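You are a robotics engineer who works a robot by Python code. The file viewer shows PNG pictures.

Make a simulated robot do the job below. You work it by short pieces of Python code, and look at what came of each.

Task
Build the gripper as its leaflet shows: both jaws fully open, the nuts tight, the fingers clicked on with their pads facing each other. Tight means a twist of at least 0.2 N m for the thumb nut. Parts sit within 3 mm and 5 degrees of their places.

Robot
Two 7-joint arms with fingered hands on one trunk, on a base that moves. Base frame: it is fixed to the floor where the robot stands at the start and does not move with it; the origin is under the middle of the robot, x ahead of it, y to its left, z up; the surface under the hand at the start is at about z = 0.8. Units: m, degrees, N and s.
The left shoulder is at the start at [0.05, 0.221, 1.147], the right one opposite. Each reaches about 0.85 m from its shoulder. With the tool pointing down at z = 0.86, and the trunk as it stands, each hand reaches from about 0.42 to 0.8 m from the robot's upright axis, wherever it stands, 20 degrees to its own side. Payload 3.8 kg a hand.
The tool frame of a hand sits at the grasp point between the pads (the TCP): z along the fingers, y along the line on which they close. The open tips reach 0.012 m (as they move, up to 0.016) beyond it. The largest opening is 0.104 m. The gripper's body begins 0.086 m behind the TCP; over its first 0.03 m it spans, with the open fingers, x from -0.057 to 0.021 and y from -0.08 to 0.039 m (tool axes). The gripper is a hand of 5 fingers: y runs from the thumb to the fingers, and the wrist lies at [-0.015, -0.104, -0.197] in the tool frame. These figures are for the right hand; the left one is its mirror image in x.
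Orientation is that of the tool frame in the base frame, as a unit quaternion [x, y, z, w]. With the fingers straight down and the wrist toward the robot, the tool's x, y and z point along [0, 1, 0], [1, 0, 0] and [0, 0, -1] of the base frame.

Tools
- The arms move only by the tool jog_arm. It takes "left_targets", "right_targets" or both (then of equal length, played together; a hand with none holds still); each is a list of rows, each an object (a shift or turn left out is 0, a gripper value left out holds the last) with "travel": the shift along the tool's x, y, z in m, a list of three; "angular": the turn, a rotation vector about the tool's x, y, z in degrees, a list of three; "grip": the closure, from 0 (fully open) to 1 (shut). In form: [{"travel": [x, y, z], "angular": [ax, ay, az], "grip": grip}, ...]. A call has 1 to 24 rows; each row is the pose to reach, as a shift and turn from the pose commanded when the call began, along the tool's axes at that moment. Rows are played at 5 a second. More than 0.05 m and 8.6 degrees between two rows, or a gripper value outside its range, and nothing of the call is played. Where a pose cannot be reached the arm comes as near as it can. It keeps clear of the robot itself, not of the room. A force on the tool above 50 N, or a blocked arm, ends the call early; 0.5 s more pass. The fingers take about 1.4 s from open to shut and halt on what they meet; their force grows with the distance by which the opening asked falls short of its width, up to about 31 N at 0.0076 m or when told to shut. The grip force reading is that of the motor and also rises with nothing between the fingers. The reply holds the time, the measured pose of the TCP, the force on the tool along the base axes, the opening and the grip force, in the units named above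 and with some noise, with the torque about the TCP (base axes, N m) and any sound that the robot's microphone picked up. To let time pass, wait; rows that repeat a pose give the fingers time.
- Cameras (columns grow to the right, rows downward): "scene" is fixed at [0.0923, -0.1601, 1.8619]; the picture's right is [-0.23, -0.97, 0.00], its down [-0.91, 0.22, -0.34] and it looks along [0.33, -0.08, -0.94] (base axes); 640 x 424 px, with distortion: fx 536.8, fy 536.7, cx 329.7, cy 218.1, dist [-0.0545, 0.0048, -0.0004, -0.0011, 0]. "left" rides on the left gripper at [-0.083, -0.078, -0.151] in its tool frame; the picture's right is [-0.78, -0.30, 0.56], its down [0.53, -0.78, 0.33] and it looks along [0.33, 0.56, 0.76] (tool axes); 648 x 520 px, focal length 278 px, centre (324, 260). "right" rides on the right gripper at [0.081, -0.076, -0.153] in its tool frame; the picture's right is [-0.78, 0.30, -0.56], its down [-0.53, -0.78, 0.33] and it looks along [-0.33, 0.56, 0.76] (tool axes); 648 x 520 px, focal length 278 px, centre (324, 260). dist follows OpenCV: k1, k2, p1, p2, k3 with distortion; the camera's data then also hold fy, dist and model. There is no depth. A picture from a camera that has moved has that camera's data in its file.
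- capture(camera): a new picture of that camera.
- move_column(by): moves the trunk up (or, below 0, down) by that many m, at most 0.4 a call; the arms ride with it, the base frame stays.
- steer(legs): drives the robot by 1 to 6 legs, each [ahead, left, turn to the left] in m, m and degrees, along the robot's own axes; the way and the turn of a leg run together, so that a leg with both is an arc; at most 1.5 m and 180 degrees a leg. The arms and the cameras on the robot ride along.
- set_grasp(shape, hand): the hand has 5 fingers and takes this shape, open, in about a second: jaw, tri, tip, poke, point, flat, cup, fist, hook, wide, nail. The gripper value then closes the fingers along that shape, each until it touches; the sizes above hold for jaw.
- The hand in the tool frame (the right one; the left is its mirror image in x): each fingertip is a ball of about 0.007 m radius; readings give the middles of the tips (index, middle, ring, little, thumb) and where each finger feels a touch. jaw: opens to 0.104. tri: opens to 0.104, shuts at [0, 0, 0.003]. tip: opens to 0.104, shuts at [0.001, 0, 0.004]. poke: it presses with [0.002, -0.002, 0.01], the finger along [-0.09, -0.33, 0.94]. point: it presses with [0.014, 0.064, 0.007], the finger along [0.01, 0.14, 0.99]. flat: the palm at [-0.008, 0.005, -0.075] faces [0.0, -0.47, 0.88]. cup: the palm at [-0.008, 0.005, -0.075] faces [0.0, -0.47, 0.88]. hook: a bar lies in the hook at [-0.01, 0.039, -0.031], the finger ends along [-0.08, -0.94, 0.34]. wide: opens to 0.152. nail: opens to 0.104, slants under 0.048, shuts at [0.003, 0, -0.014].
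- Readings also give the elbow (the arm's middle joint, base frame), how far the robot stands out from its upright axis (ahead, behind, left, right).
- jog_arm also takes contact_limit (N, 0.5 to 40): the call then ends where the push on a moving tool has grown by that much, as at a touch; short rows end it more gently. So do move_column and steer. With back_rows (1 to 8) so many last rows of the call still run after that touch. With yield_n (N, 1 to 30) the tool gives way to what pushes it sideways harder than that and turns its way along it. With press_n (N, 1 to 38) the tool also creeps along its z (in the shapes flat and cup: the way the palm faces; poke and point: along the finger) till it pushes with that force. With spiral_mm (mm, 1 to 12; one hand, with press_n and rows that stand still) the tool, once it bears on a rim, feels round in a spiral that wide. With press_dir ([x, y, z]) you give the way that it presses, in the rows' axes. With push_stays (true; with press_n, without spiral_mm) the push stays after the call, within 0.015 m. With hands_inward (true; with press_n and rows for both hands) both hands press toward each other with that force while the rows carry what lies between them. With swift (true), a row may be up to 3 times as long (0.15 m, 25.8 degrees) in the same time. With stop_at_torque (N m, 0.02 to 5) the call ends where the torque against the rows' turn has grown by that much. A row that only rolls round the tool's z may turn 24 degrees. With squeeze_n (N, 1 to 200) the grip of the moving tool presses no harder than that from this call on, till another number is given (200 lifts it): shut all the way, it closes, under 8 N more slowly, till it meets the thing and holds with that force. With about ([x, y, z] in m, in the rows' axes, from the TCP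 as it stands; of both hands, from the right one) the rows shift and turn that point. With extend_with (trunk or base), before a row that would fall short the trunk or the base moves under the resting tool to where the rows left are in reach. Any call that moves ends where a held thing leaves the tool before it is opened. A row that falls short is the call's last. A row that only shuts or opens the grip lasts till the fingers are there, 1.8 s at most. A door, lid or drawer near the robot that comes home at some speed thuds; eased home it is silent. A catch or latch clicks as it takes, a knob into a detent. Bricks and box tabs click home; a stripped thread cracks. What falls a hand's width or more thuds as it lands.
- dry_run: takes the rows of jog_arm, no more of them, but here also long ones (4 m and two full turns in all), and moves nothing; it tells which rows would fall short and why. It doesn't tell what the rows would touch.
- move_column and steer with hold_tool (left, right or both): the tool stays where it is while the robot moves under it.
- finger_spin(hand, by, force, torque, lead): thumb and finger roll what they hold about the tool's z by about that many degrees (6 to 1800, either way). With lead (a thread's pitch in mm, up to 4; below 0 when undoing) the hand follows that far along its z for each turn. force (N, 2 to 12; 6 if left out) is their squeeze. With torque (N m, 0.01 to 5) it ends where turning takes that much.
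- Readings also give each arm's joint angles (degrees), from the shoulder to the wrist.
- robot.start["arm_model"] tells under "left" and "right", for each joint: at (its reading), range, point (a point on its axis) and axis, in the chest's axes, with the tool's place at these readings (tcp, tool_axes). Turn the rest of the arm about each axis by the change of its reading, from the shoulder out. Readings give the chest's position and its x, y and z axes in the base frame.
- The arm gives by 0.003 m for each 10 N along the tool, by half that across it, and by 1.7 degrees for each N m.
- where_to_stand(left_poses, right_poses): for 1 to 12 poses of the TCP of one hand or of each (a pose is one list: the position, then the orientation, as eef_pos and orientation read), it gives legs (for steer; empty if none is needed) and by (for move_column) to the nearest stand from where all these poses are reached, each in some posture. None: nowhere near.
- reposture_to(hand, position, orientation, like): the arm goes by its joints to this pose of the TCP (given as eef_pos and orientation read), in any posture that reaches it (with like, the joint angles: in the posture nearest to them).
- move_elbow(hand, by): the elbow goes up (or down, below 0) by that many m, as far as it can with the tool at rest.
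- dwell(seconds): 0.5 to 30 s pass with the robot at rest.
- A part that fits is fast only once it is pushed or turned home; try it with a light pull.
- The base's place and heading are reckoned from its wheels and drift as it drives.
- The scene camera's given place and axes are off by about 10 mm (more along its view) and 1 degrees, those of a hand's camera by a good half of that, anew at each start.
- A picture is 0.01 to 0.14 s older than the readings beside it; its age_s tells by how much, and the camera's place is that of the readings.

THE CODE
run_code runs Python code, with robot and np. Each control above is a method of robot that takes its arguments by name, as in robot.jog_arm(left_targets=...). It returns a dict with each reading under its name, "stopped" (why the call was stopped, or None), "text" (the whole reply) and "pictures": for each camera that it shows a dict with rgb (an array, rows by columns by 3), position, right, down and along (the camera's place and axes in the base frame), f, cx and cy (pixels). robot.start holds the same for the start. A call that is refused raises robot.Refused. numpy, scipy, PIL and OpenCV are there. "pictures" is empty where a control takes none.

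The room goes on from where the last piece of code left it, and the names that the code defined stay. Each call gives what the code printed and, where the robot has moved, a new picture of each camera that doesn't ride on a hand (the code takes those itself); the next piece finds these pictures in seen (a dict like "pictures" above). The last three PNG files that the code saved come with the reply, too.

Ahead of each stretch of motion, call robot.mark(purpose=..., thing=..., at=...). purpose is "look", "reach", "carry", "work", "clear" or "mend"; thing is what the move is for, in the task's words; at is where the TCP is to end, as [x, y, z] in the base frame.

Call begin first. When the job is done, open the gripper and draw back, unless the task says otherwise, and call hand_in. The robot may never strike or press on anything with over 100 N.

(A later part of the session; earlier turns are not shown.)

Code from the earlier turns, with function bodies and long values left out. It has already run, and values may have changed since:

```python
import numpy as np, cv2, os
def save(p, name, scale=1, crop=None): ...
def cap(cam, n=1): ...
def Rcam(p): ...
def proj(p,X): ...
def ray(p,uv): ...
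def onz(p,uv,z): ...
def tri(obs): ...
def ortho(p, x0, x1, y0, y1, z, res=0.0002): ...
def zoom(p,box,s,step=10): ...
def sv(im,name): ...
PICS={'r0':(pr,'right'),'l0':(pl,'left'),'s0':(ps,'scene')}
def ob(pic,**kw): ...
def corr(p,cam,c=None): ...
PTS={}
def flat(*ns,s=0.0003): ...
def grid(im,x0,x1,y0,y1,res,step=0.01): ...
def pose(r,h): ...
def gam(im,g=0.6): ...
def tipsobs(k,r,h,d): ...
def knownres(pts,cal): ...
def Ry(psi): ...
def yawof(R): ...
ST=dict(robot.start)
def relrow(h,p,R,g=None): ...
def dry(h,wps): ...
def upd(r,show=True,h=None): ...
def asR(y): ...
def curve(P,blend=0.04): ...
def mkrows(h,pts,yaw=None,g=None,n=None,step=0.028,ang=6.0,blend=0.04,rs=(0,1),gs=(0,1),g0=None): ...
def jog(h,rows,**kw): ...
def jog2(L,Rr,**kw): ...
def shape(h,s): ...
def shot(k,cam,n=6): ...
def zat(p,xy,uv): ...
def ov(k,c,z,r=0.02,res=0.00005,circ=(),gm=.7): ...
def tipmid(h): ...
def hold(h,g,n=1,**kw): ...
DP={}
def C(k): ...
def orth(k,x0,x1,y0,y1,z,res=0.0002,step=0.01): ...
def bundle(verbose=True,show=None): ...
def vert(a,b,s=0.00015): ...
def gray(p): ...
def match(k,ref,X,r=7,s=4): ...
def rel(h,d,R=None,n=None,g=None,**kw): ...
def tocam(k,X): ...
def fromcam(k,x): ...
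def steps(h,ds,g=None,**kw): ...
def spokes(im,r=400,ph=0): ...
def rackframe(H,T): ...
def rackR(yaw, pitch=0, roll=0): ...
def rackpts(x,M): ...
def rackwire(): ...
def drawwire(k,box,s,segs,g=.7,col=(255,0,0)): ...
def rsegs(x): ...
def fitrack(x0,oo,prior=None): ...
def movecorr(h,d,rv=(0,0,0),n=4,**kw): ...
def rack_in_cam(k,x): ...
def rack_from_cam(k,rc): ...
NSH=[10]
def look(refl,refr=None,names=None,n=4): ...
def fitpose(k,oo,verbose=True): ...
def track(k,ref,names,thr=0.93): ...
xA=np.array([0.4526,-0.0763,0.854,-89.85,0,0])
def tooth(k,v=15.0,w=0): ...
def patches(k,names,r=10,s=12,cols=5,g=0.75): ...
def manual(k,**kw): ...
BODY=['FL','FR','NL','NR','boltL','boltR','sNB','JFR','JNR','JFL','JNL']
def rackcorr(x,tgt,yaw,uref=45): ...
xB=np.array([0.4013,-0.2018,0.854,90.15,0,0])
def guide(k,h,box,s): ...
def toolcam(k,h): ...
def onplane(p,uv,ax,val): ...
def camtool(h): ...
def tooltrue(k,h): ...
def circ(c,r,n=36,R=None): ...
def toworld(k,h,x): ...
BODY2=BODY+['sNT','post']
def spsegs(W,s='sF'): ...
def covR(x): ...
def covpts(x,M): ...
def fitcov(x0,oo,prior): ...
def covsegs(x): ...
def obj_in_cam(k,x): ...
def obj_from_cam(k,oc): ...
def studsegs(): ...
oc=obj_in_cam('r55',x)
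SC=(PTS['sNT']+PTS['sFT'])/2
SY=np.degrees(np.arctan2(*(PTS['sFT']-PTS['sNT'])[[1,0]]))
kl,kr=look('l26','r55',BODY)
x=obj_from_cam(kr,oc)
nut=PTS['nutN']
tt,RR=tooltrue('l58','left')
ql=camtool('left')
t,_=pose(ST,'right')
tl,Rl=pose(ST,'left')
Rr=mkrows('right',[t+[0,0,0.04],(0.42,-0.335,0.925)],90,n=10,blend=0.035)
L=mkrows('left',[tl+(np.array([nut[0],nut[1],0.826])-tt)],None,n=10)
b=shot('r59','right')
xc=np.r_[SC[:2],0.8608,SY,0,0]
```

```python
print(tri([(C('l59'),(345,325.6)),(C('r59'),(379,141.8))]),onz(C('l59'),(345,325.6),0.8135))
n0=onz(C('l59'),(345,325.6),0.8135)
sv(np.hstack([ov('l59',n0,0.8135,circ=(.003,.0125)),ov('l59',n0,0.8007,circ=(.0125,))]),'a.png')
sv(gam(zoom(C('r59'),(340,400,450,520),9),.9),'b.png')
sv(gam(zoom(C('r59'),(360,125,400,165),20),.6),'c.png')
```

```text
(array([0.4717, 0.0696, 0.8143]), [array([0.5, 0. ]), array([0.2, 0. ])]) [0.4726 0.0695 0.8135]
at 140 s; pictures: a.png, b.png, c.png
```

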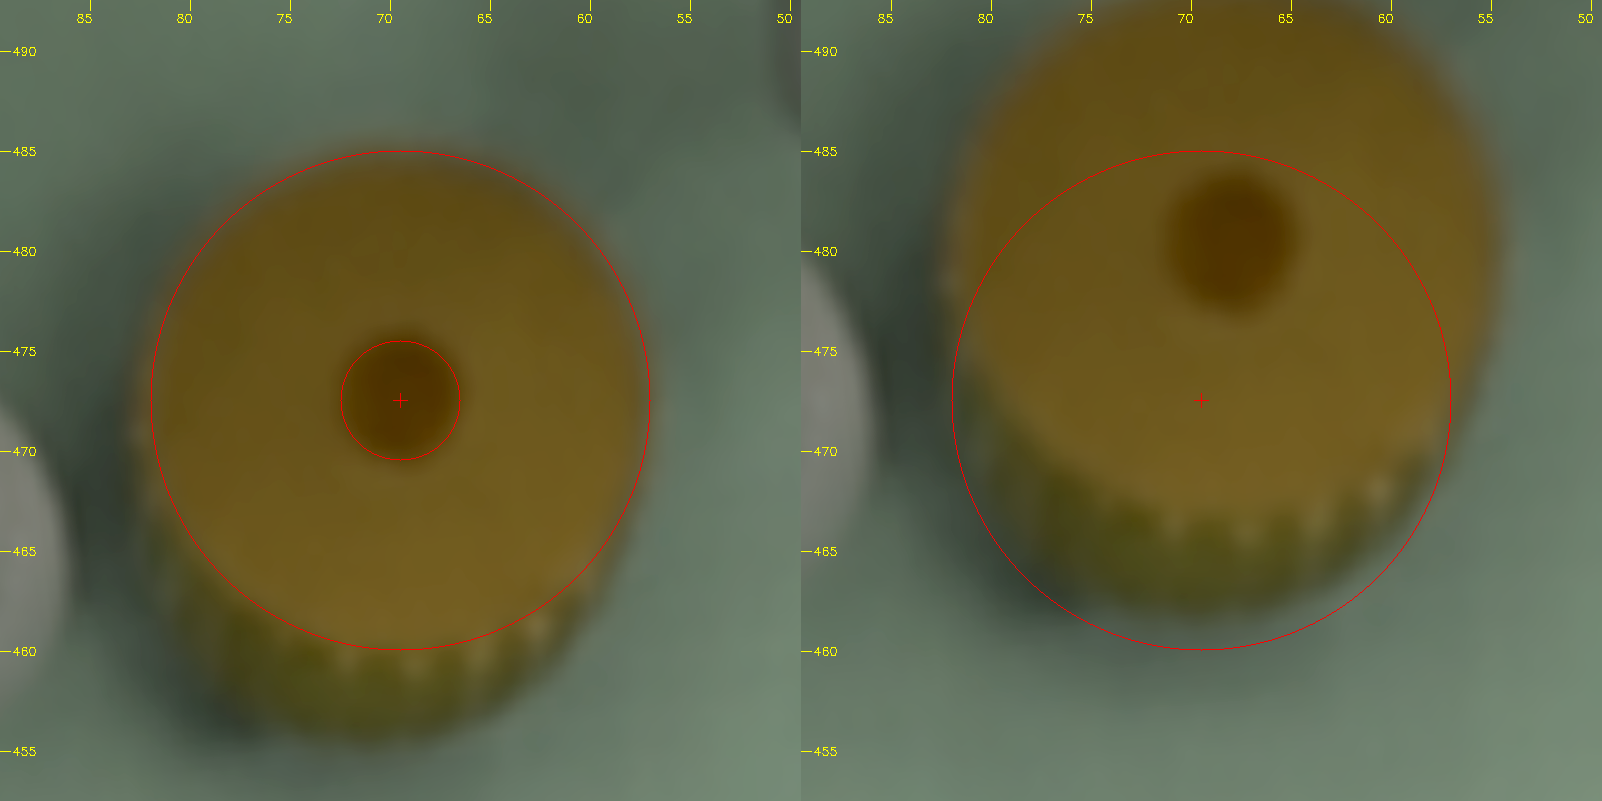

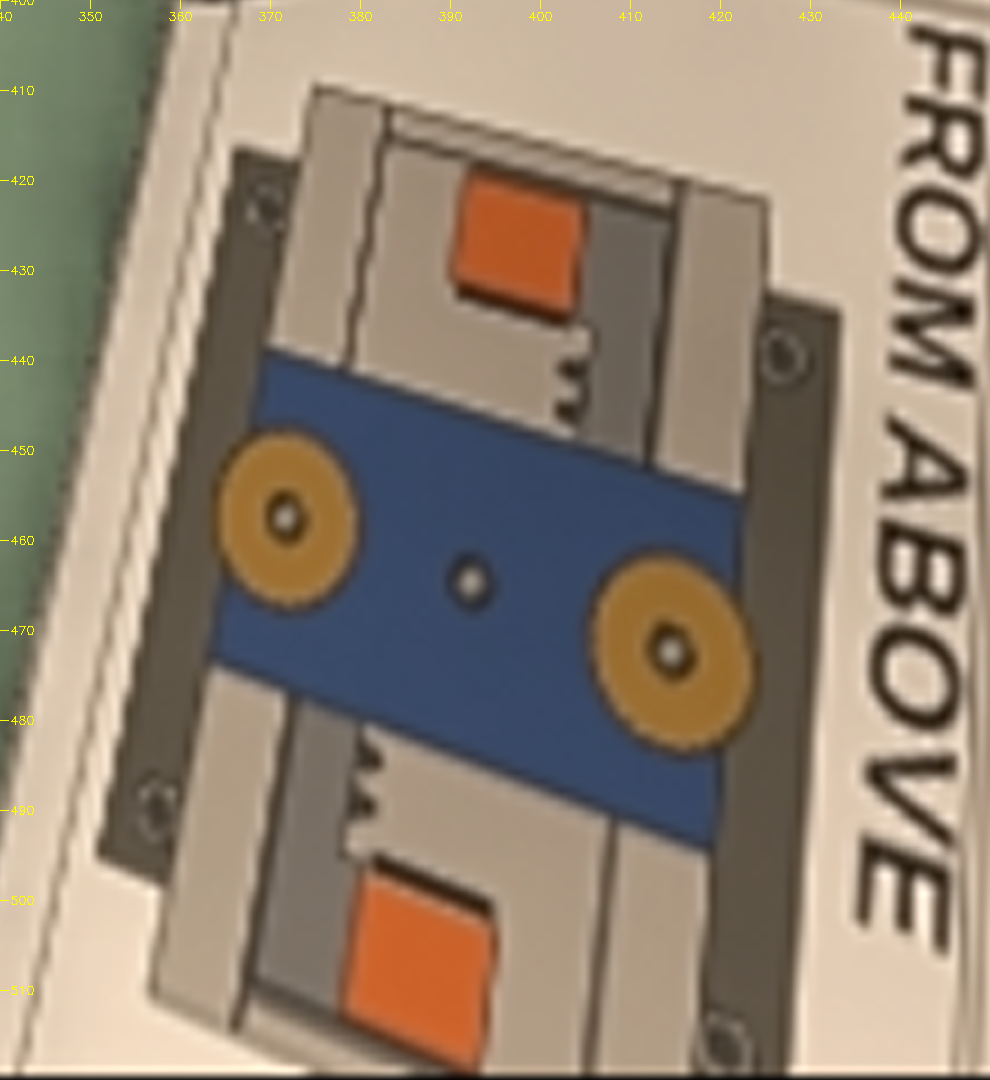

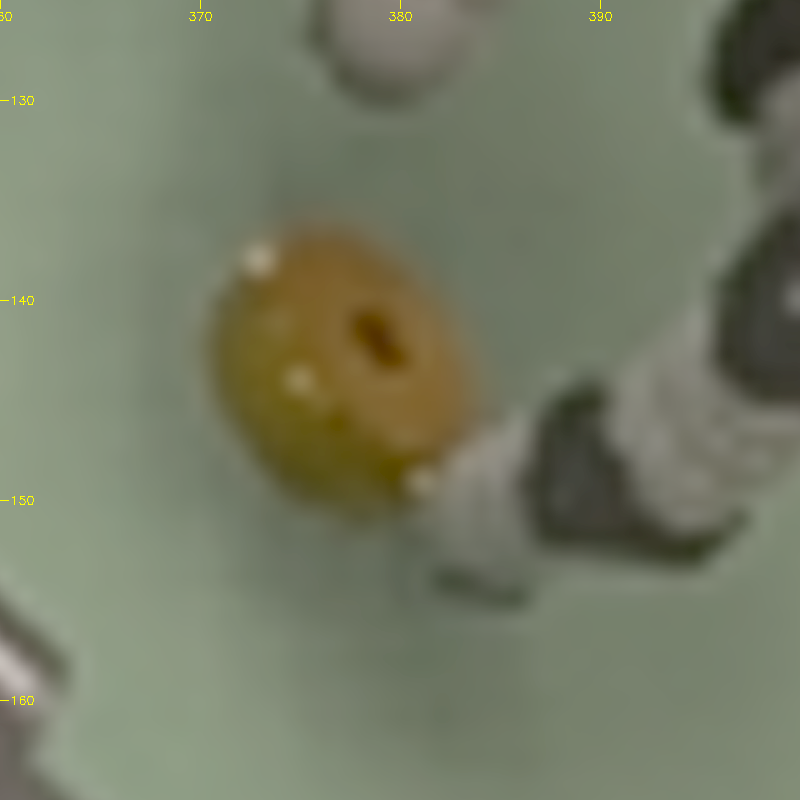

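```python
print(NSH, list(PICS)[-8:])
shot('t1','left',4); shot('t2','scene',2)
save(PICS['t1'][0],'a.png',1.6); save(PICS['t2'][0],'b.png',1.6)
print(list(PTS))
```

```text
[59] ['l55', 'l56', 'r56', 'l57', 'r57', 'l58', 'l59', 'r59']
['Ahead', 'Atail', 'Bhead', 'Bin', 'Btail', 'FL', 'FR', 'NL', 'NR', 'boltL', 'boltR', 'covF', 'covM', 'gear', 'nutF', 'nutN', 'post', 'postB', 'sFB', 'sFT', 'sNB', 'sNT', 'g4', 'JFR', 'JNR', 'JFL', 'JNL', 'c1', 'c2', 'c3', 'c4', 'covN']
at 140 s; pictures: a.png, b.png
```

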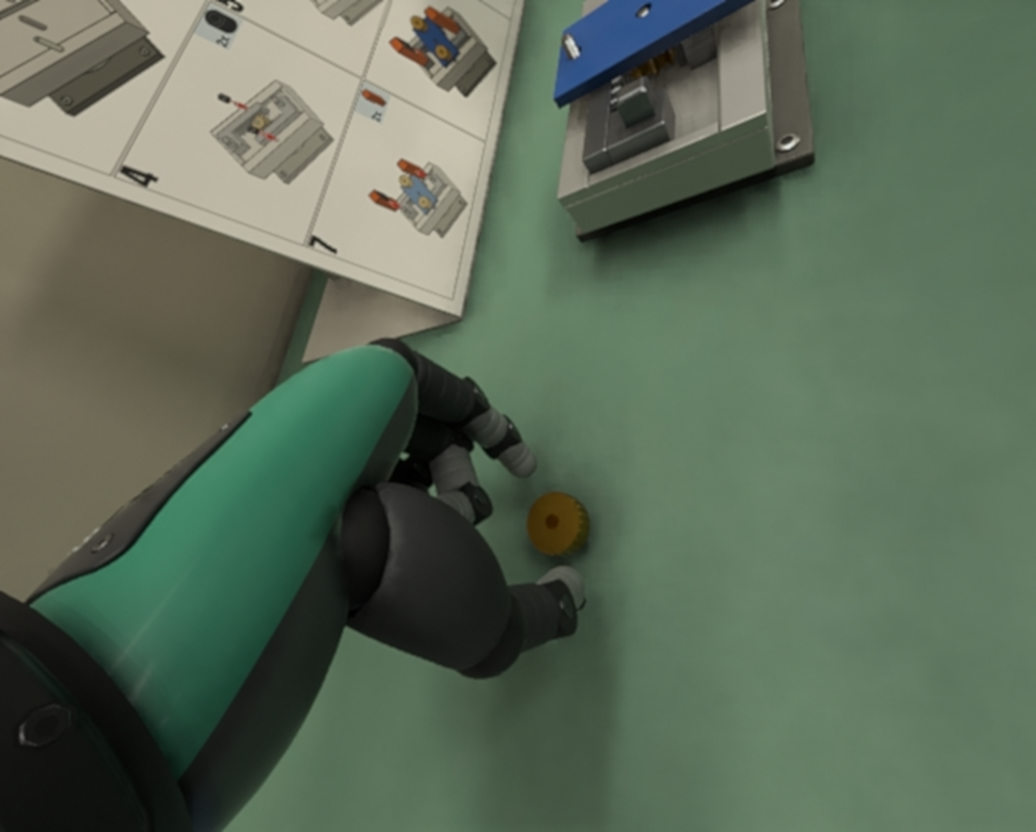

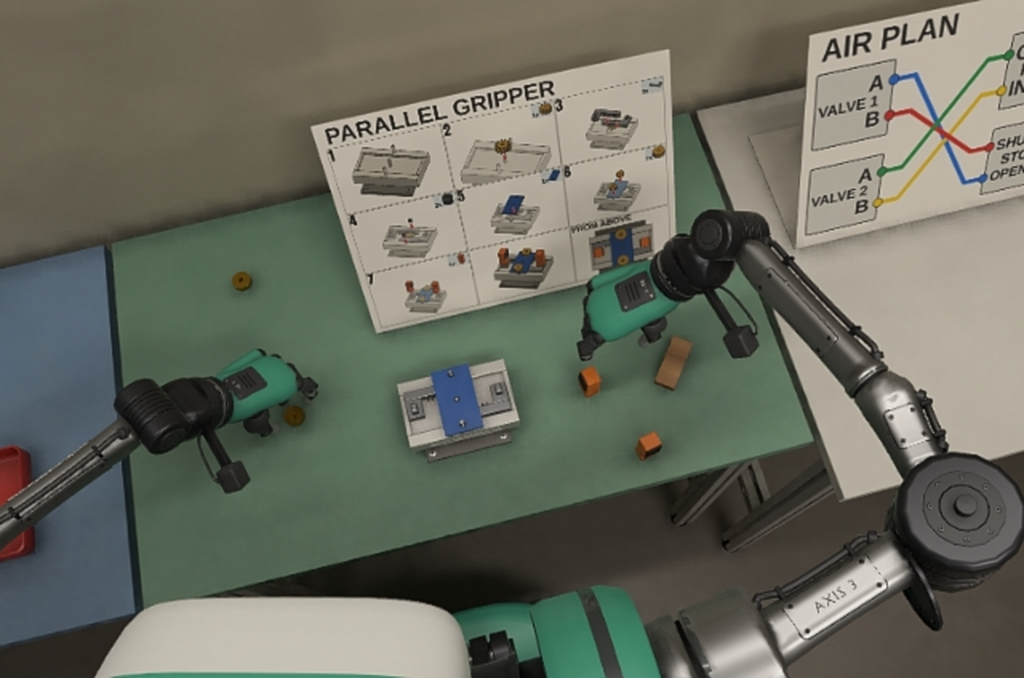

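```python
DP['t1']=DP.get('l59',0)
im=gam(zoom(PICS['t1'][0],(300,270,400,380),9),.6)
sv(im,'a.png')
print(tooltrue('t1','left')[0], PTS['nutN'])
sv(drawwire('t1',np.array((300,270,400,380)),9,circ(PTS['nutN'],.01275)+circ(PTS['nutN'],.00315),g=.6),'b.png')
```

```text
[0.473  0.0701 0.8263] [0.4725 0.0698 0.8136]
at 140 s; pictures: a.png, b.png
```

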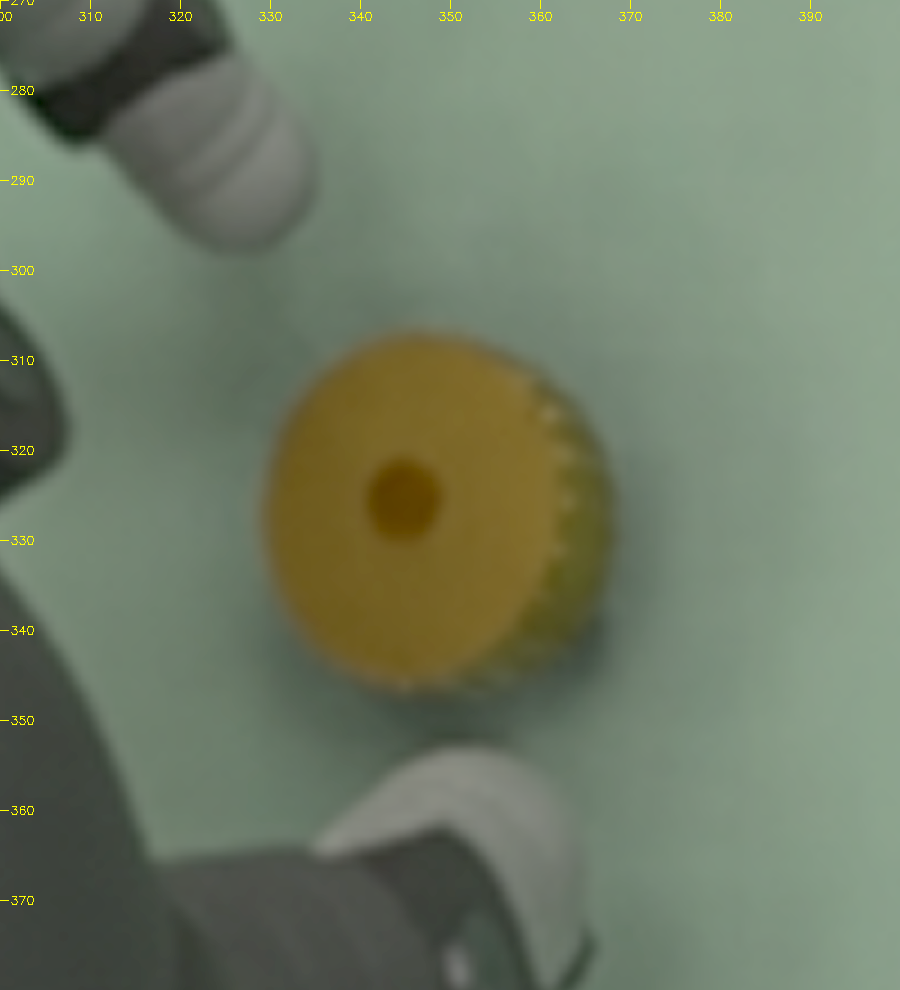

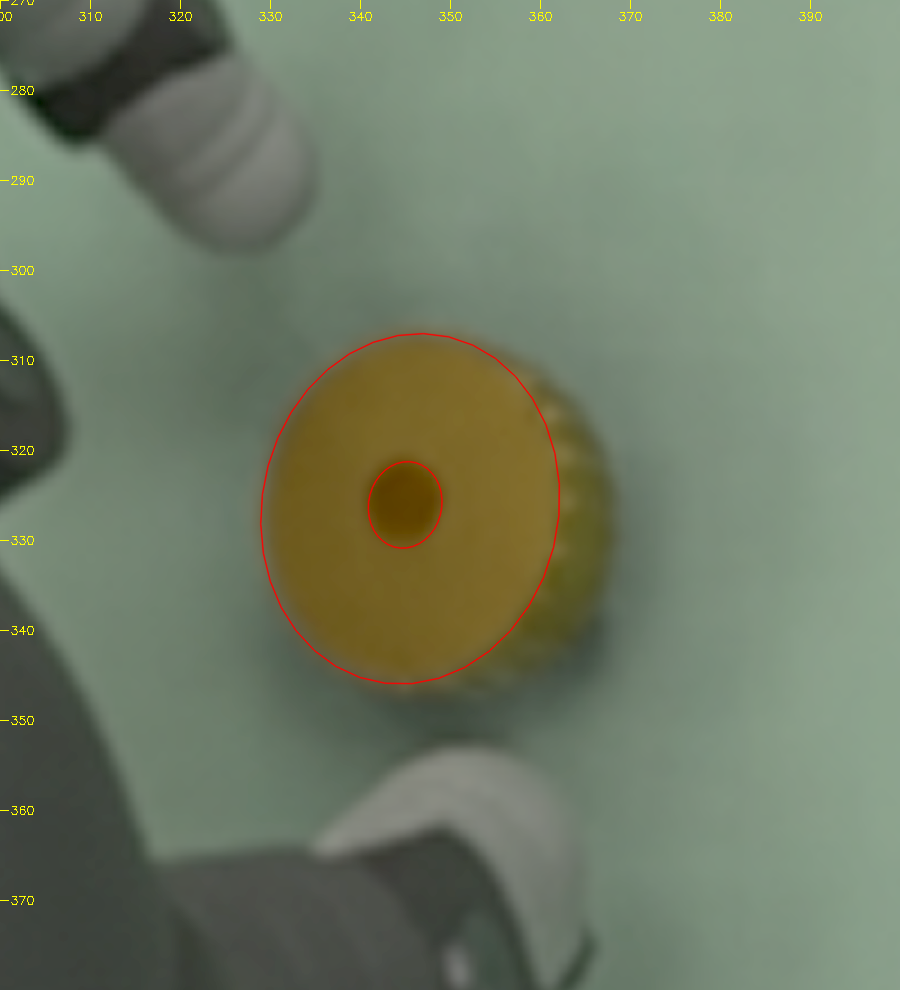

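```python
robot.mark(purpose='reach',thing='first thumb nut',at=[0.4736,0.0698,0.8138])
d=np.array([0.0006,-0.0003,-0.0125])
steps('left',[d*f for f in (0.3,0.7,1.0)],g=[0.62,0.64,0.66])
hold('left',1.0,squeeze_n=8)
print(ST['left_fingertips'],ST['left_touch'])
NSH[0]+=1; k='l%d'%NSH[0]; shot(k,'left',4); print(k)
sv(gam(zoom(PICS[k][0],(300,260,400,370),9),.6),'a.png')
```

```text
left t 141.0 [0.473  0.0707 0.8124] yaw -59.73 tilt [0.08 0.14] F [-0.1, -1.6, 0.1] T [0.0, 0.02, 0.02] w 0.0359 gf 0.0
  stopped: None {"left joints allow a turn about the tool's z of": [170.0, -160.0]}
left t 142.5 [0.473  0.0708 0.8125] yaw -59.73 tilt [0.08 0.14] F [0.9, 0.2, 1.1] T [-0.01, 0.01, -0.03] w 0.0201 gf 8.3
  stopped: None {'left_mean force': [0.1, 0.23, 0.28], 'left_touch': [[0.0, 0.011, 0.0042], None, None, None, [-0.0009, -0.0139, 0.0026]], 'right_mean force': [0.21, -0.03, -0.15], "left joints allow a turn about the tool's z of": [170.0, -160.0]}
[[-0.0004, 0.0166, 0.0035], [0.0087, -0.0035, -0.052], [0.0236, -0.0071, -0.06], [0.0363, -0.0079, -0.0662], [-0.0001, -0.0201, 0.0027]] [[0.0, 0.011, 0.0042], None, None, None, [-0.0009, -0.0139, 0.0026]]
l60
at 143 s; pictures: scene, a.png
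```

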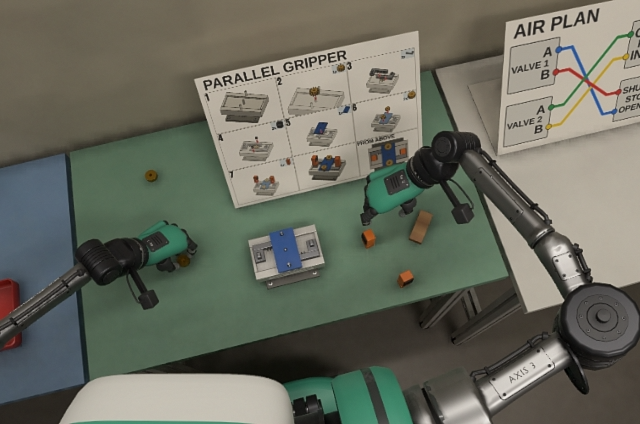

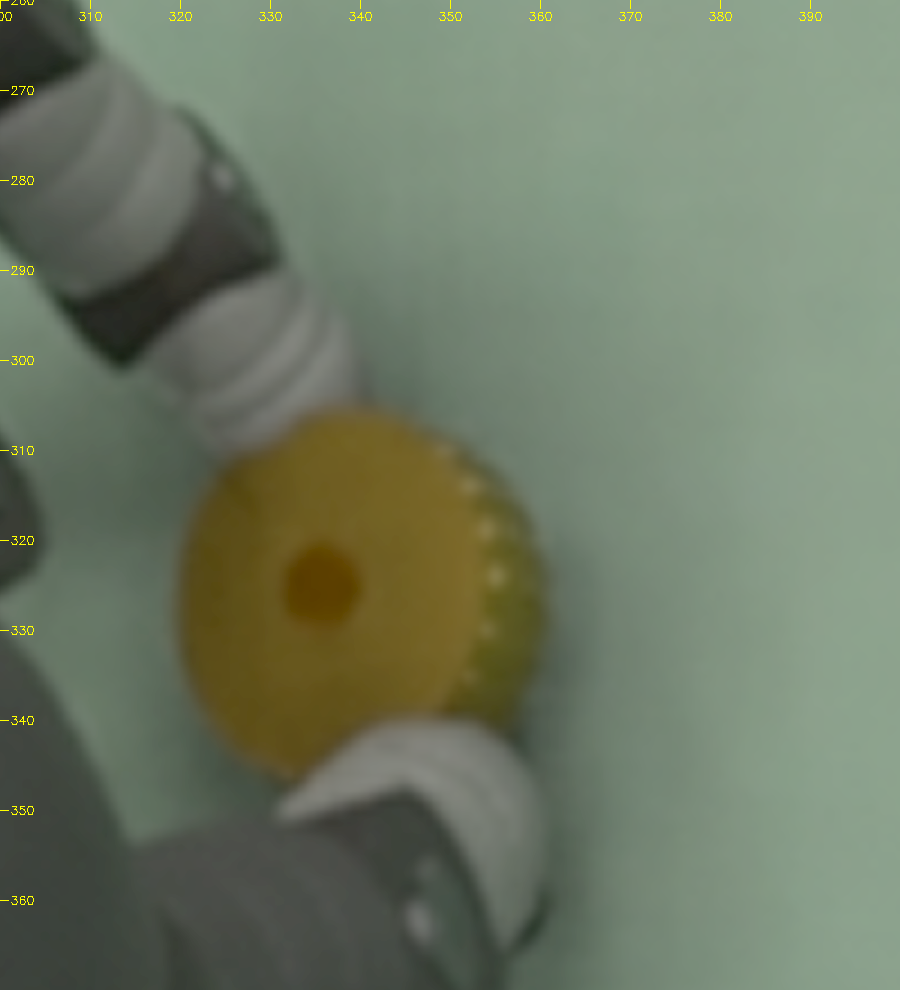

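```python
print(BODY,BODY2)
p=track('l60','l59',BODY+BODY2)
print(tooltrue('l60','left')[0])
ql=camtool('left')
w=onz(C('l60'),np.array([335.7,325.0]),0.8136); print(w)
t,R=tooltrue('l60','left'); print(R.inv().apply(np.ravel(w)-t))
for z in(-0.001,0,0.001): print(onplane(ql,np.array([335.7,325.0]),2,z))
save(PICS['l60'][0],'a.png',1.6)
```

```text
['FL', 'FR', 'NL', 'NR', 'boltL', 'boltR', 'sNB', 'JFR', 'JNR', 'JFL', 'JNL'] ['FL', 'FR', 'NL', 'NR', 'boltL', 'boltR', 'sNB', 'JFR', 'JNR', 'JFL', 'JNL', 'sNT', 'post']
l60 dp [-0.1 -2.1 -0.5] [ 0.05 -0.   -0.  ] n 2 maxres 0.03
[0.4736 0.0695 0.8127]
[0.4717 0.0705 0.8136]
[-0.0012 -0.0019 -0.0009]
[-0.0012 -0.0019 -0.001 ]
[-0.0007 -0.0015  0.    ]
[-0.0002 -0.0011  0.001 ]
at 143 s; pictures: a.png
```

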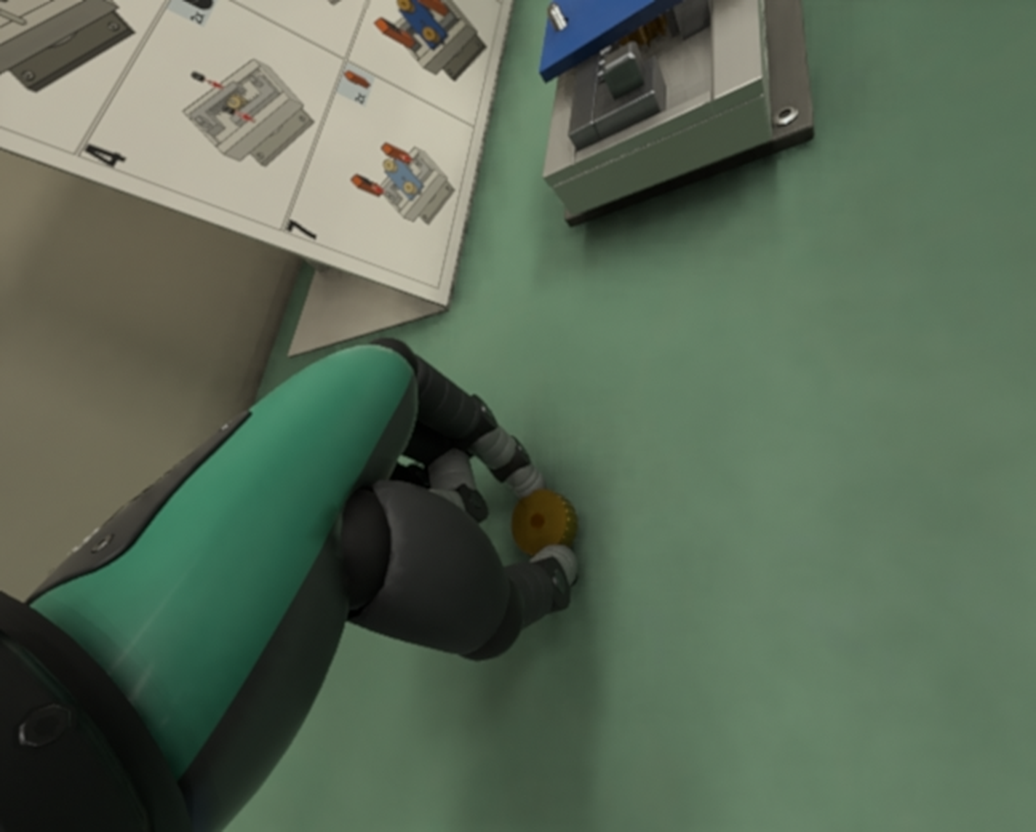

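```python
NUT=np.array([-0.0008,-0.0016,-0.0002])
tg=PTS['sNT']-Ry(-10).apply(NUT*[1,1,0]); tg[2]=0.889; print(tg)
dry('left',[(tg,-10)])
robot.mark(purpose='carry',thing='first thumb nut',at=[float(tg[0]),float(tg[1]),0.880])
t,R=pose(ST,'left')
rows=mkrows('left',[t+[0,0,0.075],np.array([0.43,-0.03,0.905]),tg+[0.005,0.02,0.012],tg],-10,n=18,rs=(0.15,0.9))
jog('left',rows)
print(ST['left_touch'])
kl,kr=look('l10','r59',BODY)
print(kl,tooltrue(kl,'left')[0])
save(PICS[kl][0],'a.png',1.6); save(PICS[kr][0],'b.png',1.6)
```

```text
[ 0.3954 -0.1385  0.889 ]
left t 146.5 [ 0.3958 -0.1385  0.8905] yaw -10.23 tilt [0.01 0.16] F [-0.8, 0.1, -1.2] T [-0.01, -0.02, -0.01] w 0.0199 gf 8.2
  stopped: None {'left_touch': [[0.0003, 0.0114, 0.0042], None, None, None, [-0.001, -0.0143, 0.0033]], "left joints allow a turn about the tool's z of": [190.0, -90.0]}
[[0.0003, 0.0114, 0.0042], None, None, None, [-0.001, -0.0143, 0.0033]]
l61 dp [0.4 0.7 0.2] [-0.03  0.03  0.02] n 3 maxres 0.21
r61 dp [-0.3 -0.   0.4] [-0.01 -0.03 -0.02] n 6 maxres 0.15
l61 [ 0.3961 -0.1383  0.8898]
at 147 s; pictures: scene, a.png, b.png
```

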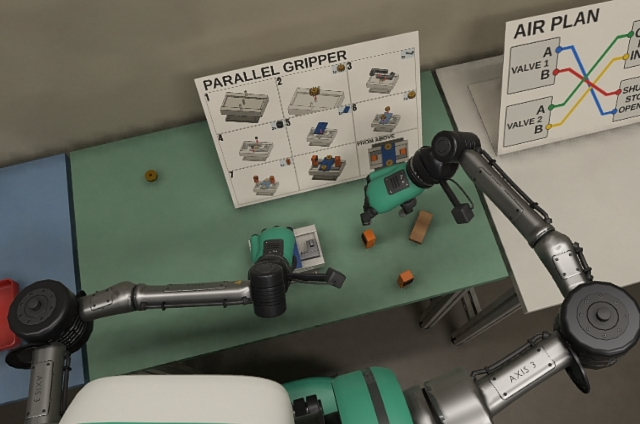

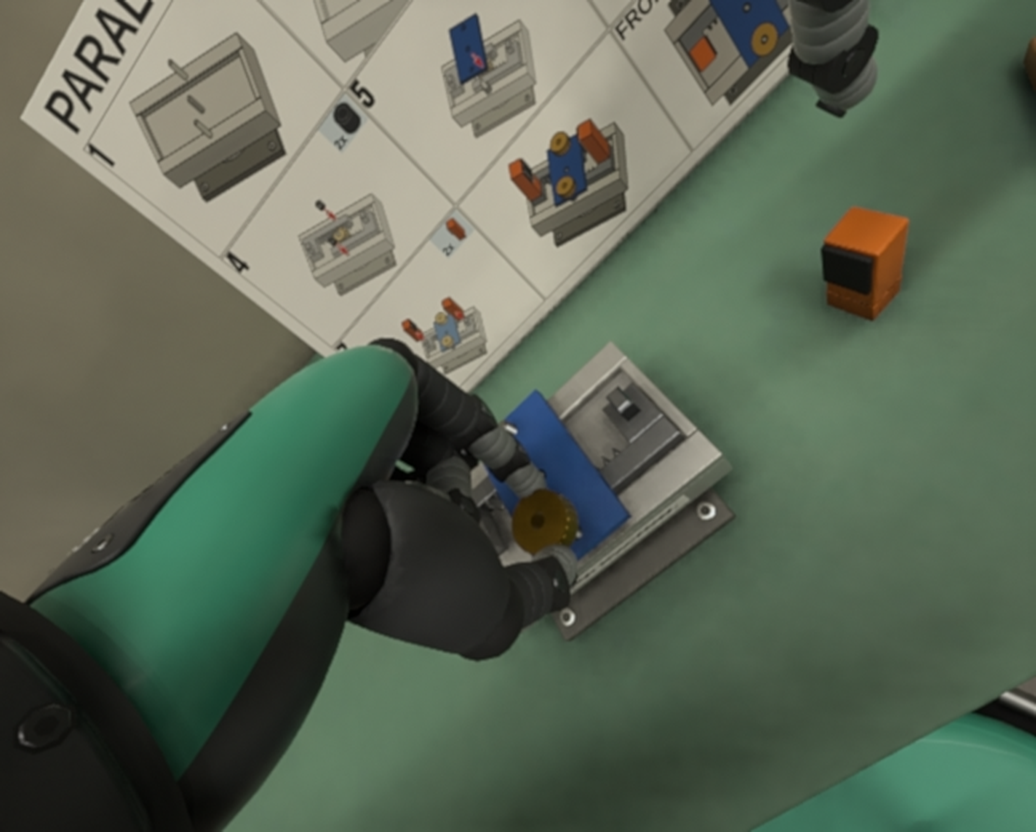

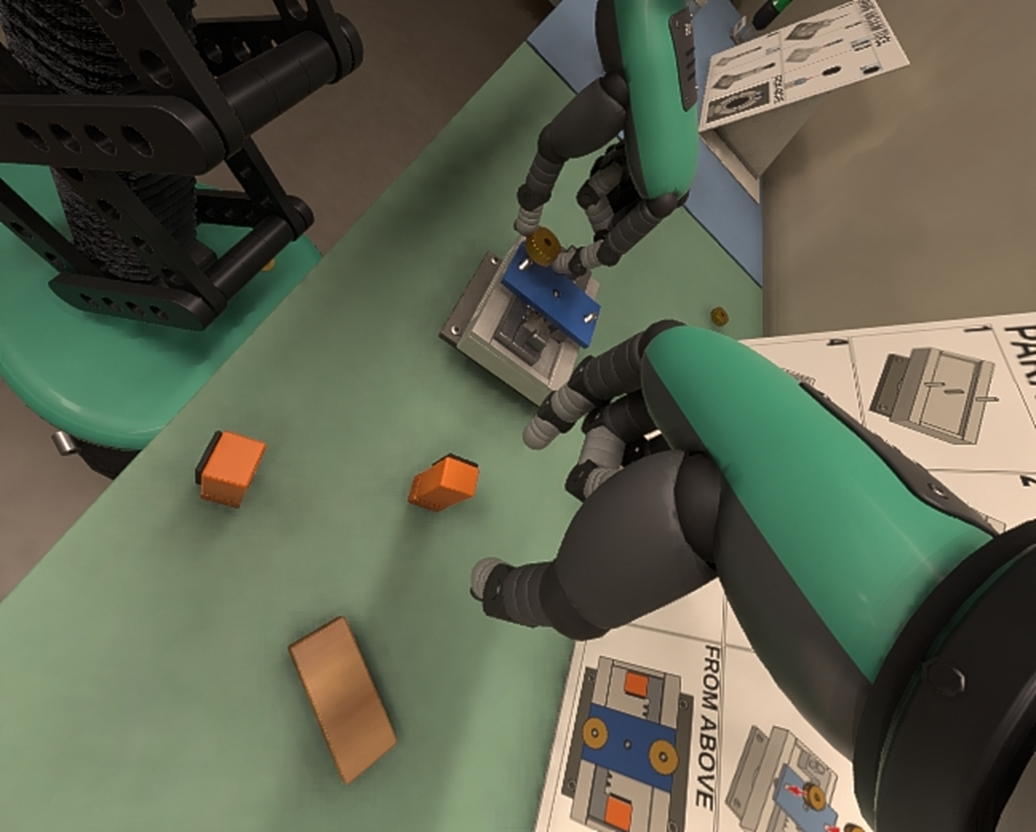

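```python
def nutsegs(c,R=None,h=0.0128): 
    c=np.array(c); dn=np.array([0,0,-1.]) if R is None else R.apply([0,0,-1.])
    return circ(c,.0126,R=R)+circ(c,.00315,R=R)
c=toworld('l61','left',NUT); print(c)
bx=np.array((310,130,385,210))
sv(np.hstack([gam(zoom(PICS['r61'][0],bx,9),.6),drawwire('r61',bx,9,nutsegs(c)+studsegs(),g=.6)]),'a.png')
bx=np.array((305,255,400,365))
sv(np.hstack([gam(zoom(PICS['l61'][0],bx,7),.6),drawwire('l61',bx,7,nutsegs(c)+studsegs(),g=.6)]),'b.png')
sv(patches('l61',BODY),'c.png') if patches('l61',BODY) is not None else None
```

```text
[ 0.3944 -0.1388  0.89  ]
at 147 s; pictures: a.png, b.png, c.png
```

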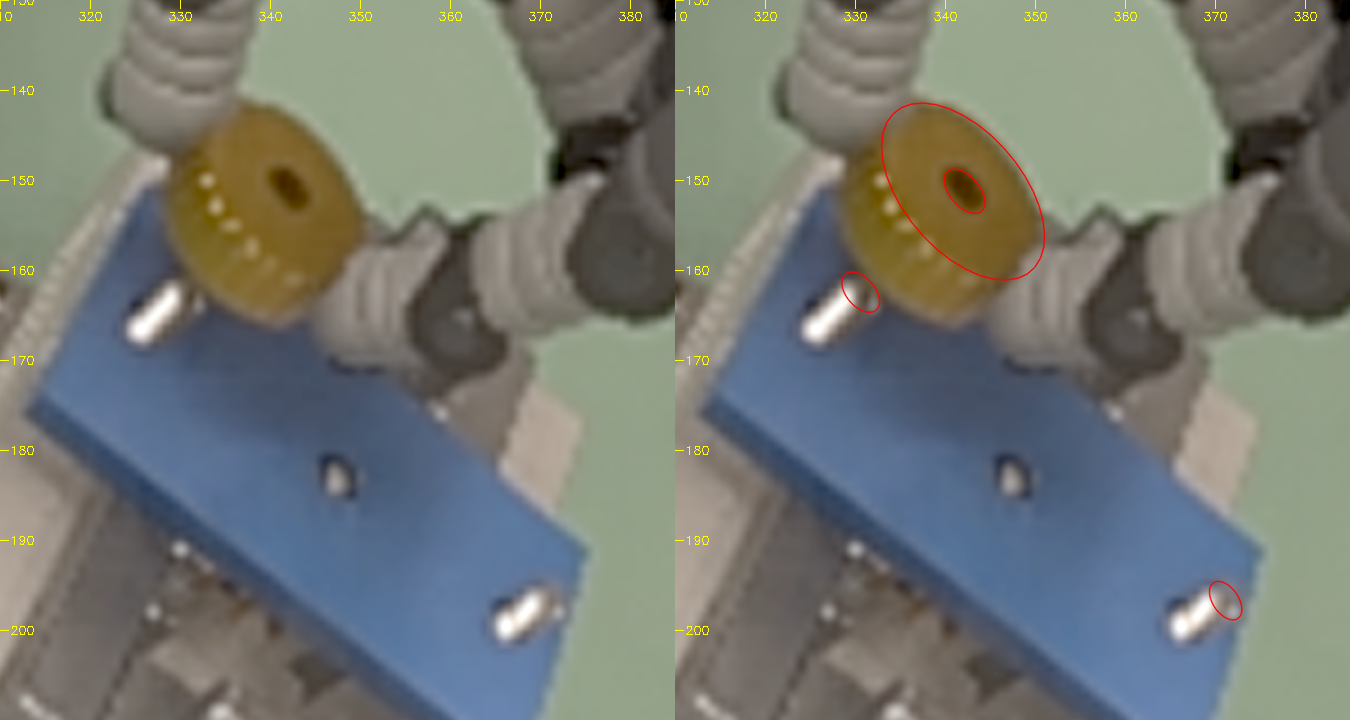

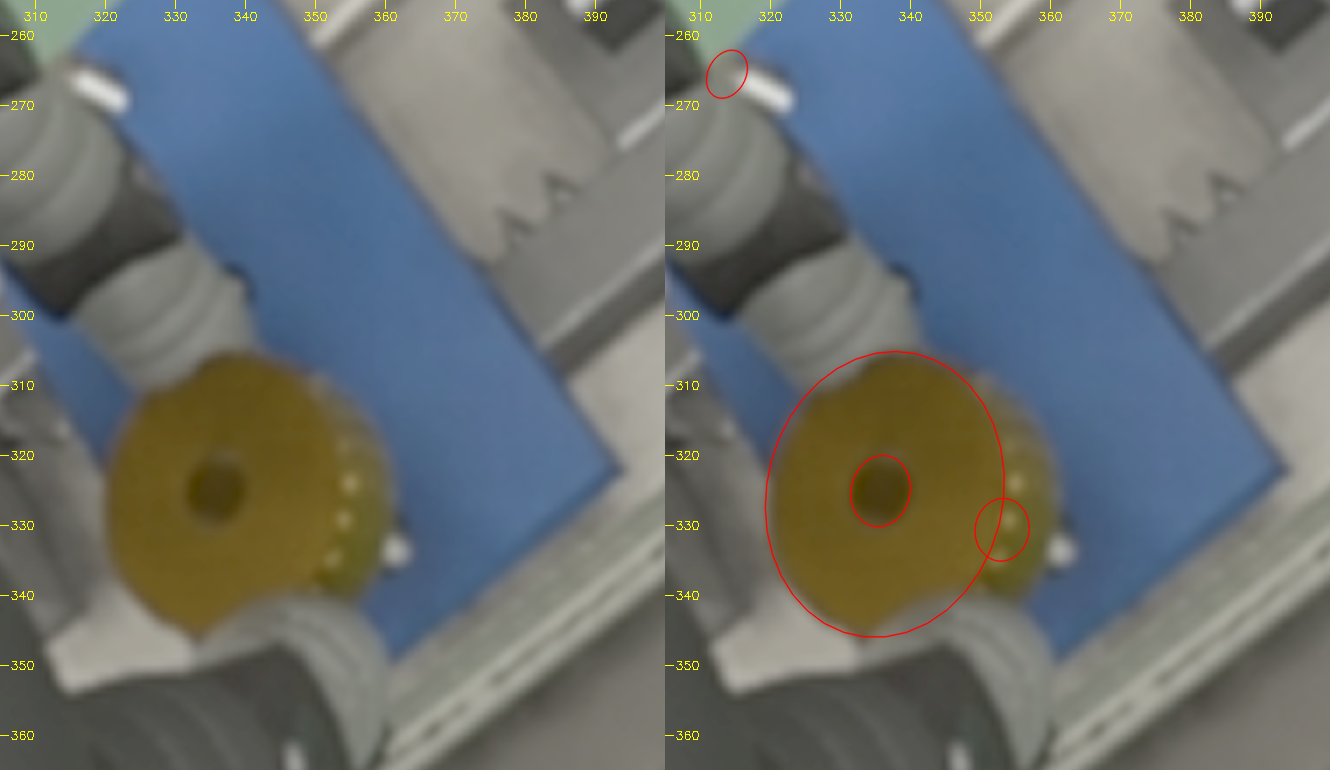

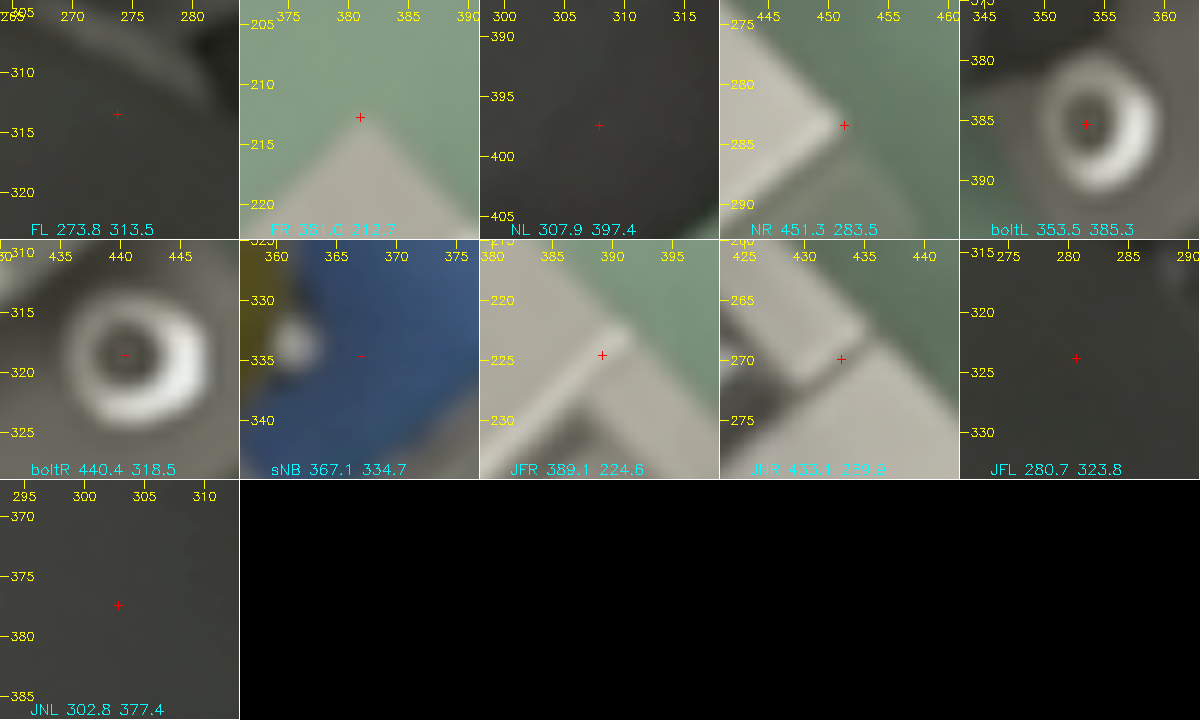

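```python
X=tri([(C('l61'),np.array([335.7,325.3])),(C('r61'),np.array([342.0,151.0]))]); print(X)
X=np.array(X[0] if isinstance(X,tuple) else X)
d=PTS['sNT']-X; d[2]=0; print(d)
d=np.clip(d,-0.001,0.001)
steps('left',[d+[0,0,-0.003],d+[0,0,-0.006],d+[0,0,-0.008],d+[0,0,-0.0095],d+[0,0,-0.011],d+[0,0,-0.0125],d+[0,0,-0.014]],contact_limit=2.5)
print(ST['left_touch'])
kl,kr=look('l61','r61',BODY)
print(kl,tooltrue(kl,'left')[0])
c=toworld(kl,'left',NUT); print(c)
bx=np.array((305,135,380,215)); A=drawwire(kr,bx,9,nutsegs(c)+studsegs(),g=.6)
bx=np.array((305,262,400,365)); B=drawwire(kl,bx,7,nutsegs(c),g=.6)
sv(np.hstack([A[:720],B[:720]]),'a.png')
```

```text
(array([ 0.3942, -0.1388,  0.89  ]), [array([0., 0.]), array([0., 0.])])
[-0.0005 -0.0003  0.    ]
left t 148.6 [ 0.3951 -0.1391  0.8771] yaw -10.23 tilt [-0.07  0.09] F [0.8, 1.9, -0.4] T [-0.01, -0.03, -0.01] w 0.0201 gf 7.4
  stopped: stopped in row 7 (left hand): the force on the tool changed by as much as was asked; the commanded pose now lies on the row's line, as far along as the tool got {'left_touch': [[0.0001, 0.0106, 0.0042], None, None, None, [-0.0019, -0.0133, 0.0032]], "left joints allow a turn about the tool's z of": [190.0, -90.0], 'stopped in row 7 (left hand)': "the force on the tool changed by as much as was asked; the commanded pose now lies on the row's line, as far along as the tool got"}
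[[0.0001, 0.0106, 0.0042], None, None, None, [-0.0019, -0.0133, 0.0032]]
l62 dp [-1.  -0.4  0.4] [ 0.01 -0.05  0.01] n 5 maxres 0.18
r62 dp [ 0.1 -0.   0.3] [-0.   -0.01 -0.02] n 6 maxres 0.09
l62 [ 0.3955 -0.1383  0.8767]
[ 0.3938 -0.1388  0.8769]
at 149 s; pictures: scene, a.png
```

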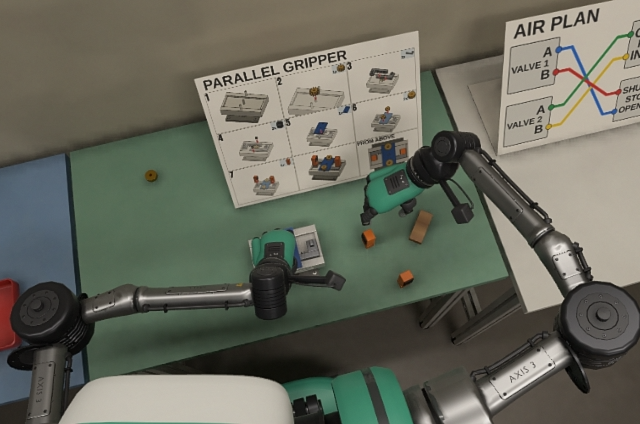

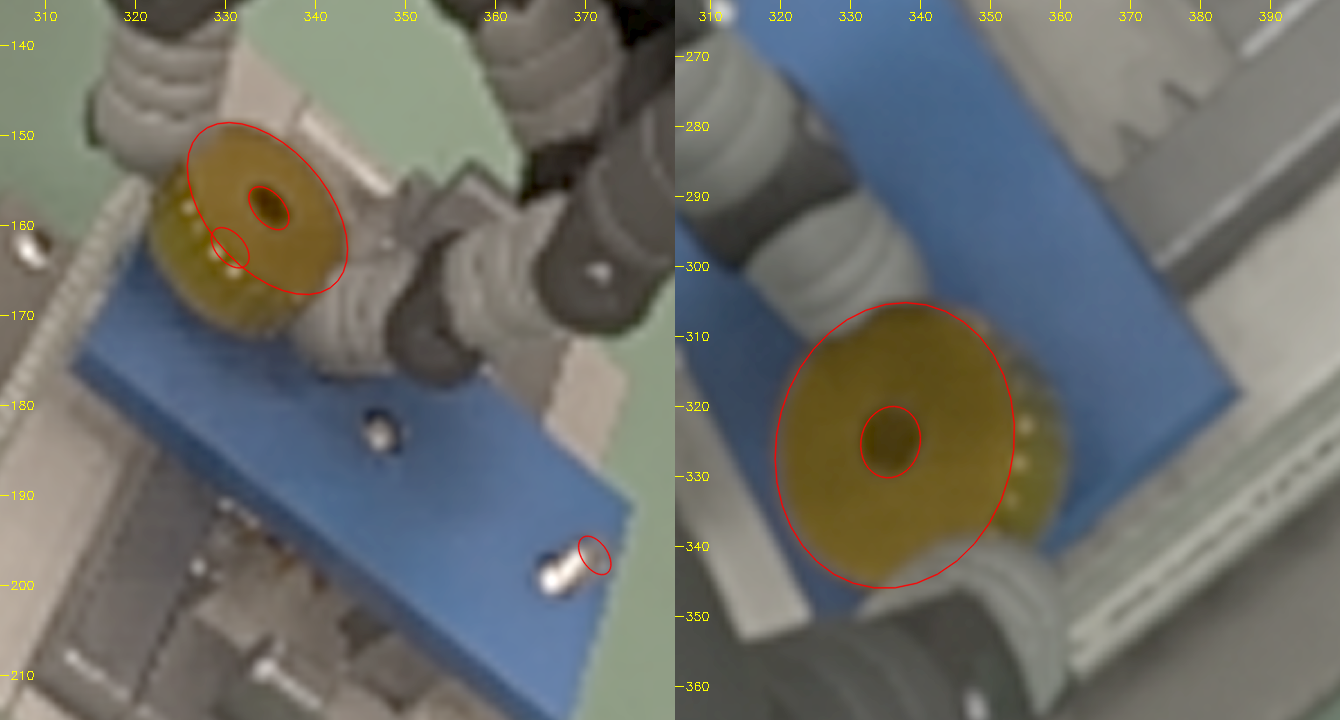

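```python
robot.mark(purpose='work',thing='first thumb nut',at=[0.3953,-0.1385,0.874])
r=robot.finger_spin(hand='left',by=360,force=6,torque=0.3,lead=1.0)
upd(r,h='left'); print(r['text'][-900:])
kl,kr=look('l62','r62',BODY)
print(kl,tooltrue(kl,'left')[0])
c=np.array([0.3938,-0.1388,0.8769])
bx=np.array((305,135,380,215)); A=drawwire(kr,bx,9,nutsegs(c),g=.6)
bx=np.array((305,262,400,365)); B=drawwire(kl,bx,7,nutsegs(c),g=.6)
sv(np.hstack([A[:720],B[:720]]),'a.png')
```

```text
left t 171.1 [ 0.3957 -0.1387  0.8743] yaw -10.23 tilt [-0.07  0.09] F [0.3, -0.3, 0.0] T [-0.01, -0.06, 0.0] w 0.0292 gf 0.1
  stopped: None {'fingers rolled': 358.0, 'strokes': 11}
-0.0014, -0.0238, 0.0033]]
left_joint angles: [82.8, 5.8, -91.0, 107.7, 37.8, -92.7, 89.8]
left_elbow: [0.3331, 0.2234, 1.0649]
right_eef_pos: [0.4187, -0.3361, 0.9252]
right_orientation: [-0.003, 1.0, -0.002, -0.001]
right_wrist_force: [-0.5, 0.2, 0.2]
right_torque: [0.0, -0.02, 0.01]
right_width: 0.0528
right_grip_force: 0.0
right_shape: tip
right_fingertips: [[0.0, 0.0327, 0.004], [-0.0078, -0.0043, -0.0469], [-0.0255, -0.0065, -0.0566], [-0.0354, -0.0089, -0.0618], [0.0002, -0.0343, 0.0027]]
right_joint angles: [-31.7, 102.7, 29.5, 100.2, 135.5, -70.5, -84.4]
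right_elbow: [0.1201, -0.5028, 1.1927]
trunk travel left (down, up): [-0.224, 0.232]
robot x, y, heading: [-0.0011, -0.0017, -0.1]
stands out: [0.483, 0.316, 0.307, 0.569]
chest position: [0.0123, -0.0002, 1.152]
chest axes: [[0.9899, 0.0, -0.1417], [0.0, 1.0, 0.0002], [0.1417, -0.0002, 0.9899]]
fingers rolled: 358.0
strokes: 11
l63 dp [-0.9  0.2  0.7] [-0.01 -0.04 -0.  ] n 5 maxres 0.10
r63 dp [ 0.  -0.1  0.1] [-0.  0.  0.] n 7 maxres 0.07
l63 [ 0.3947 -0.1391  0.8757]
at 171 s; pictures: scene, a.png
```

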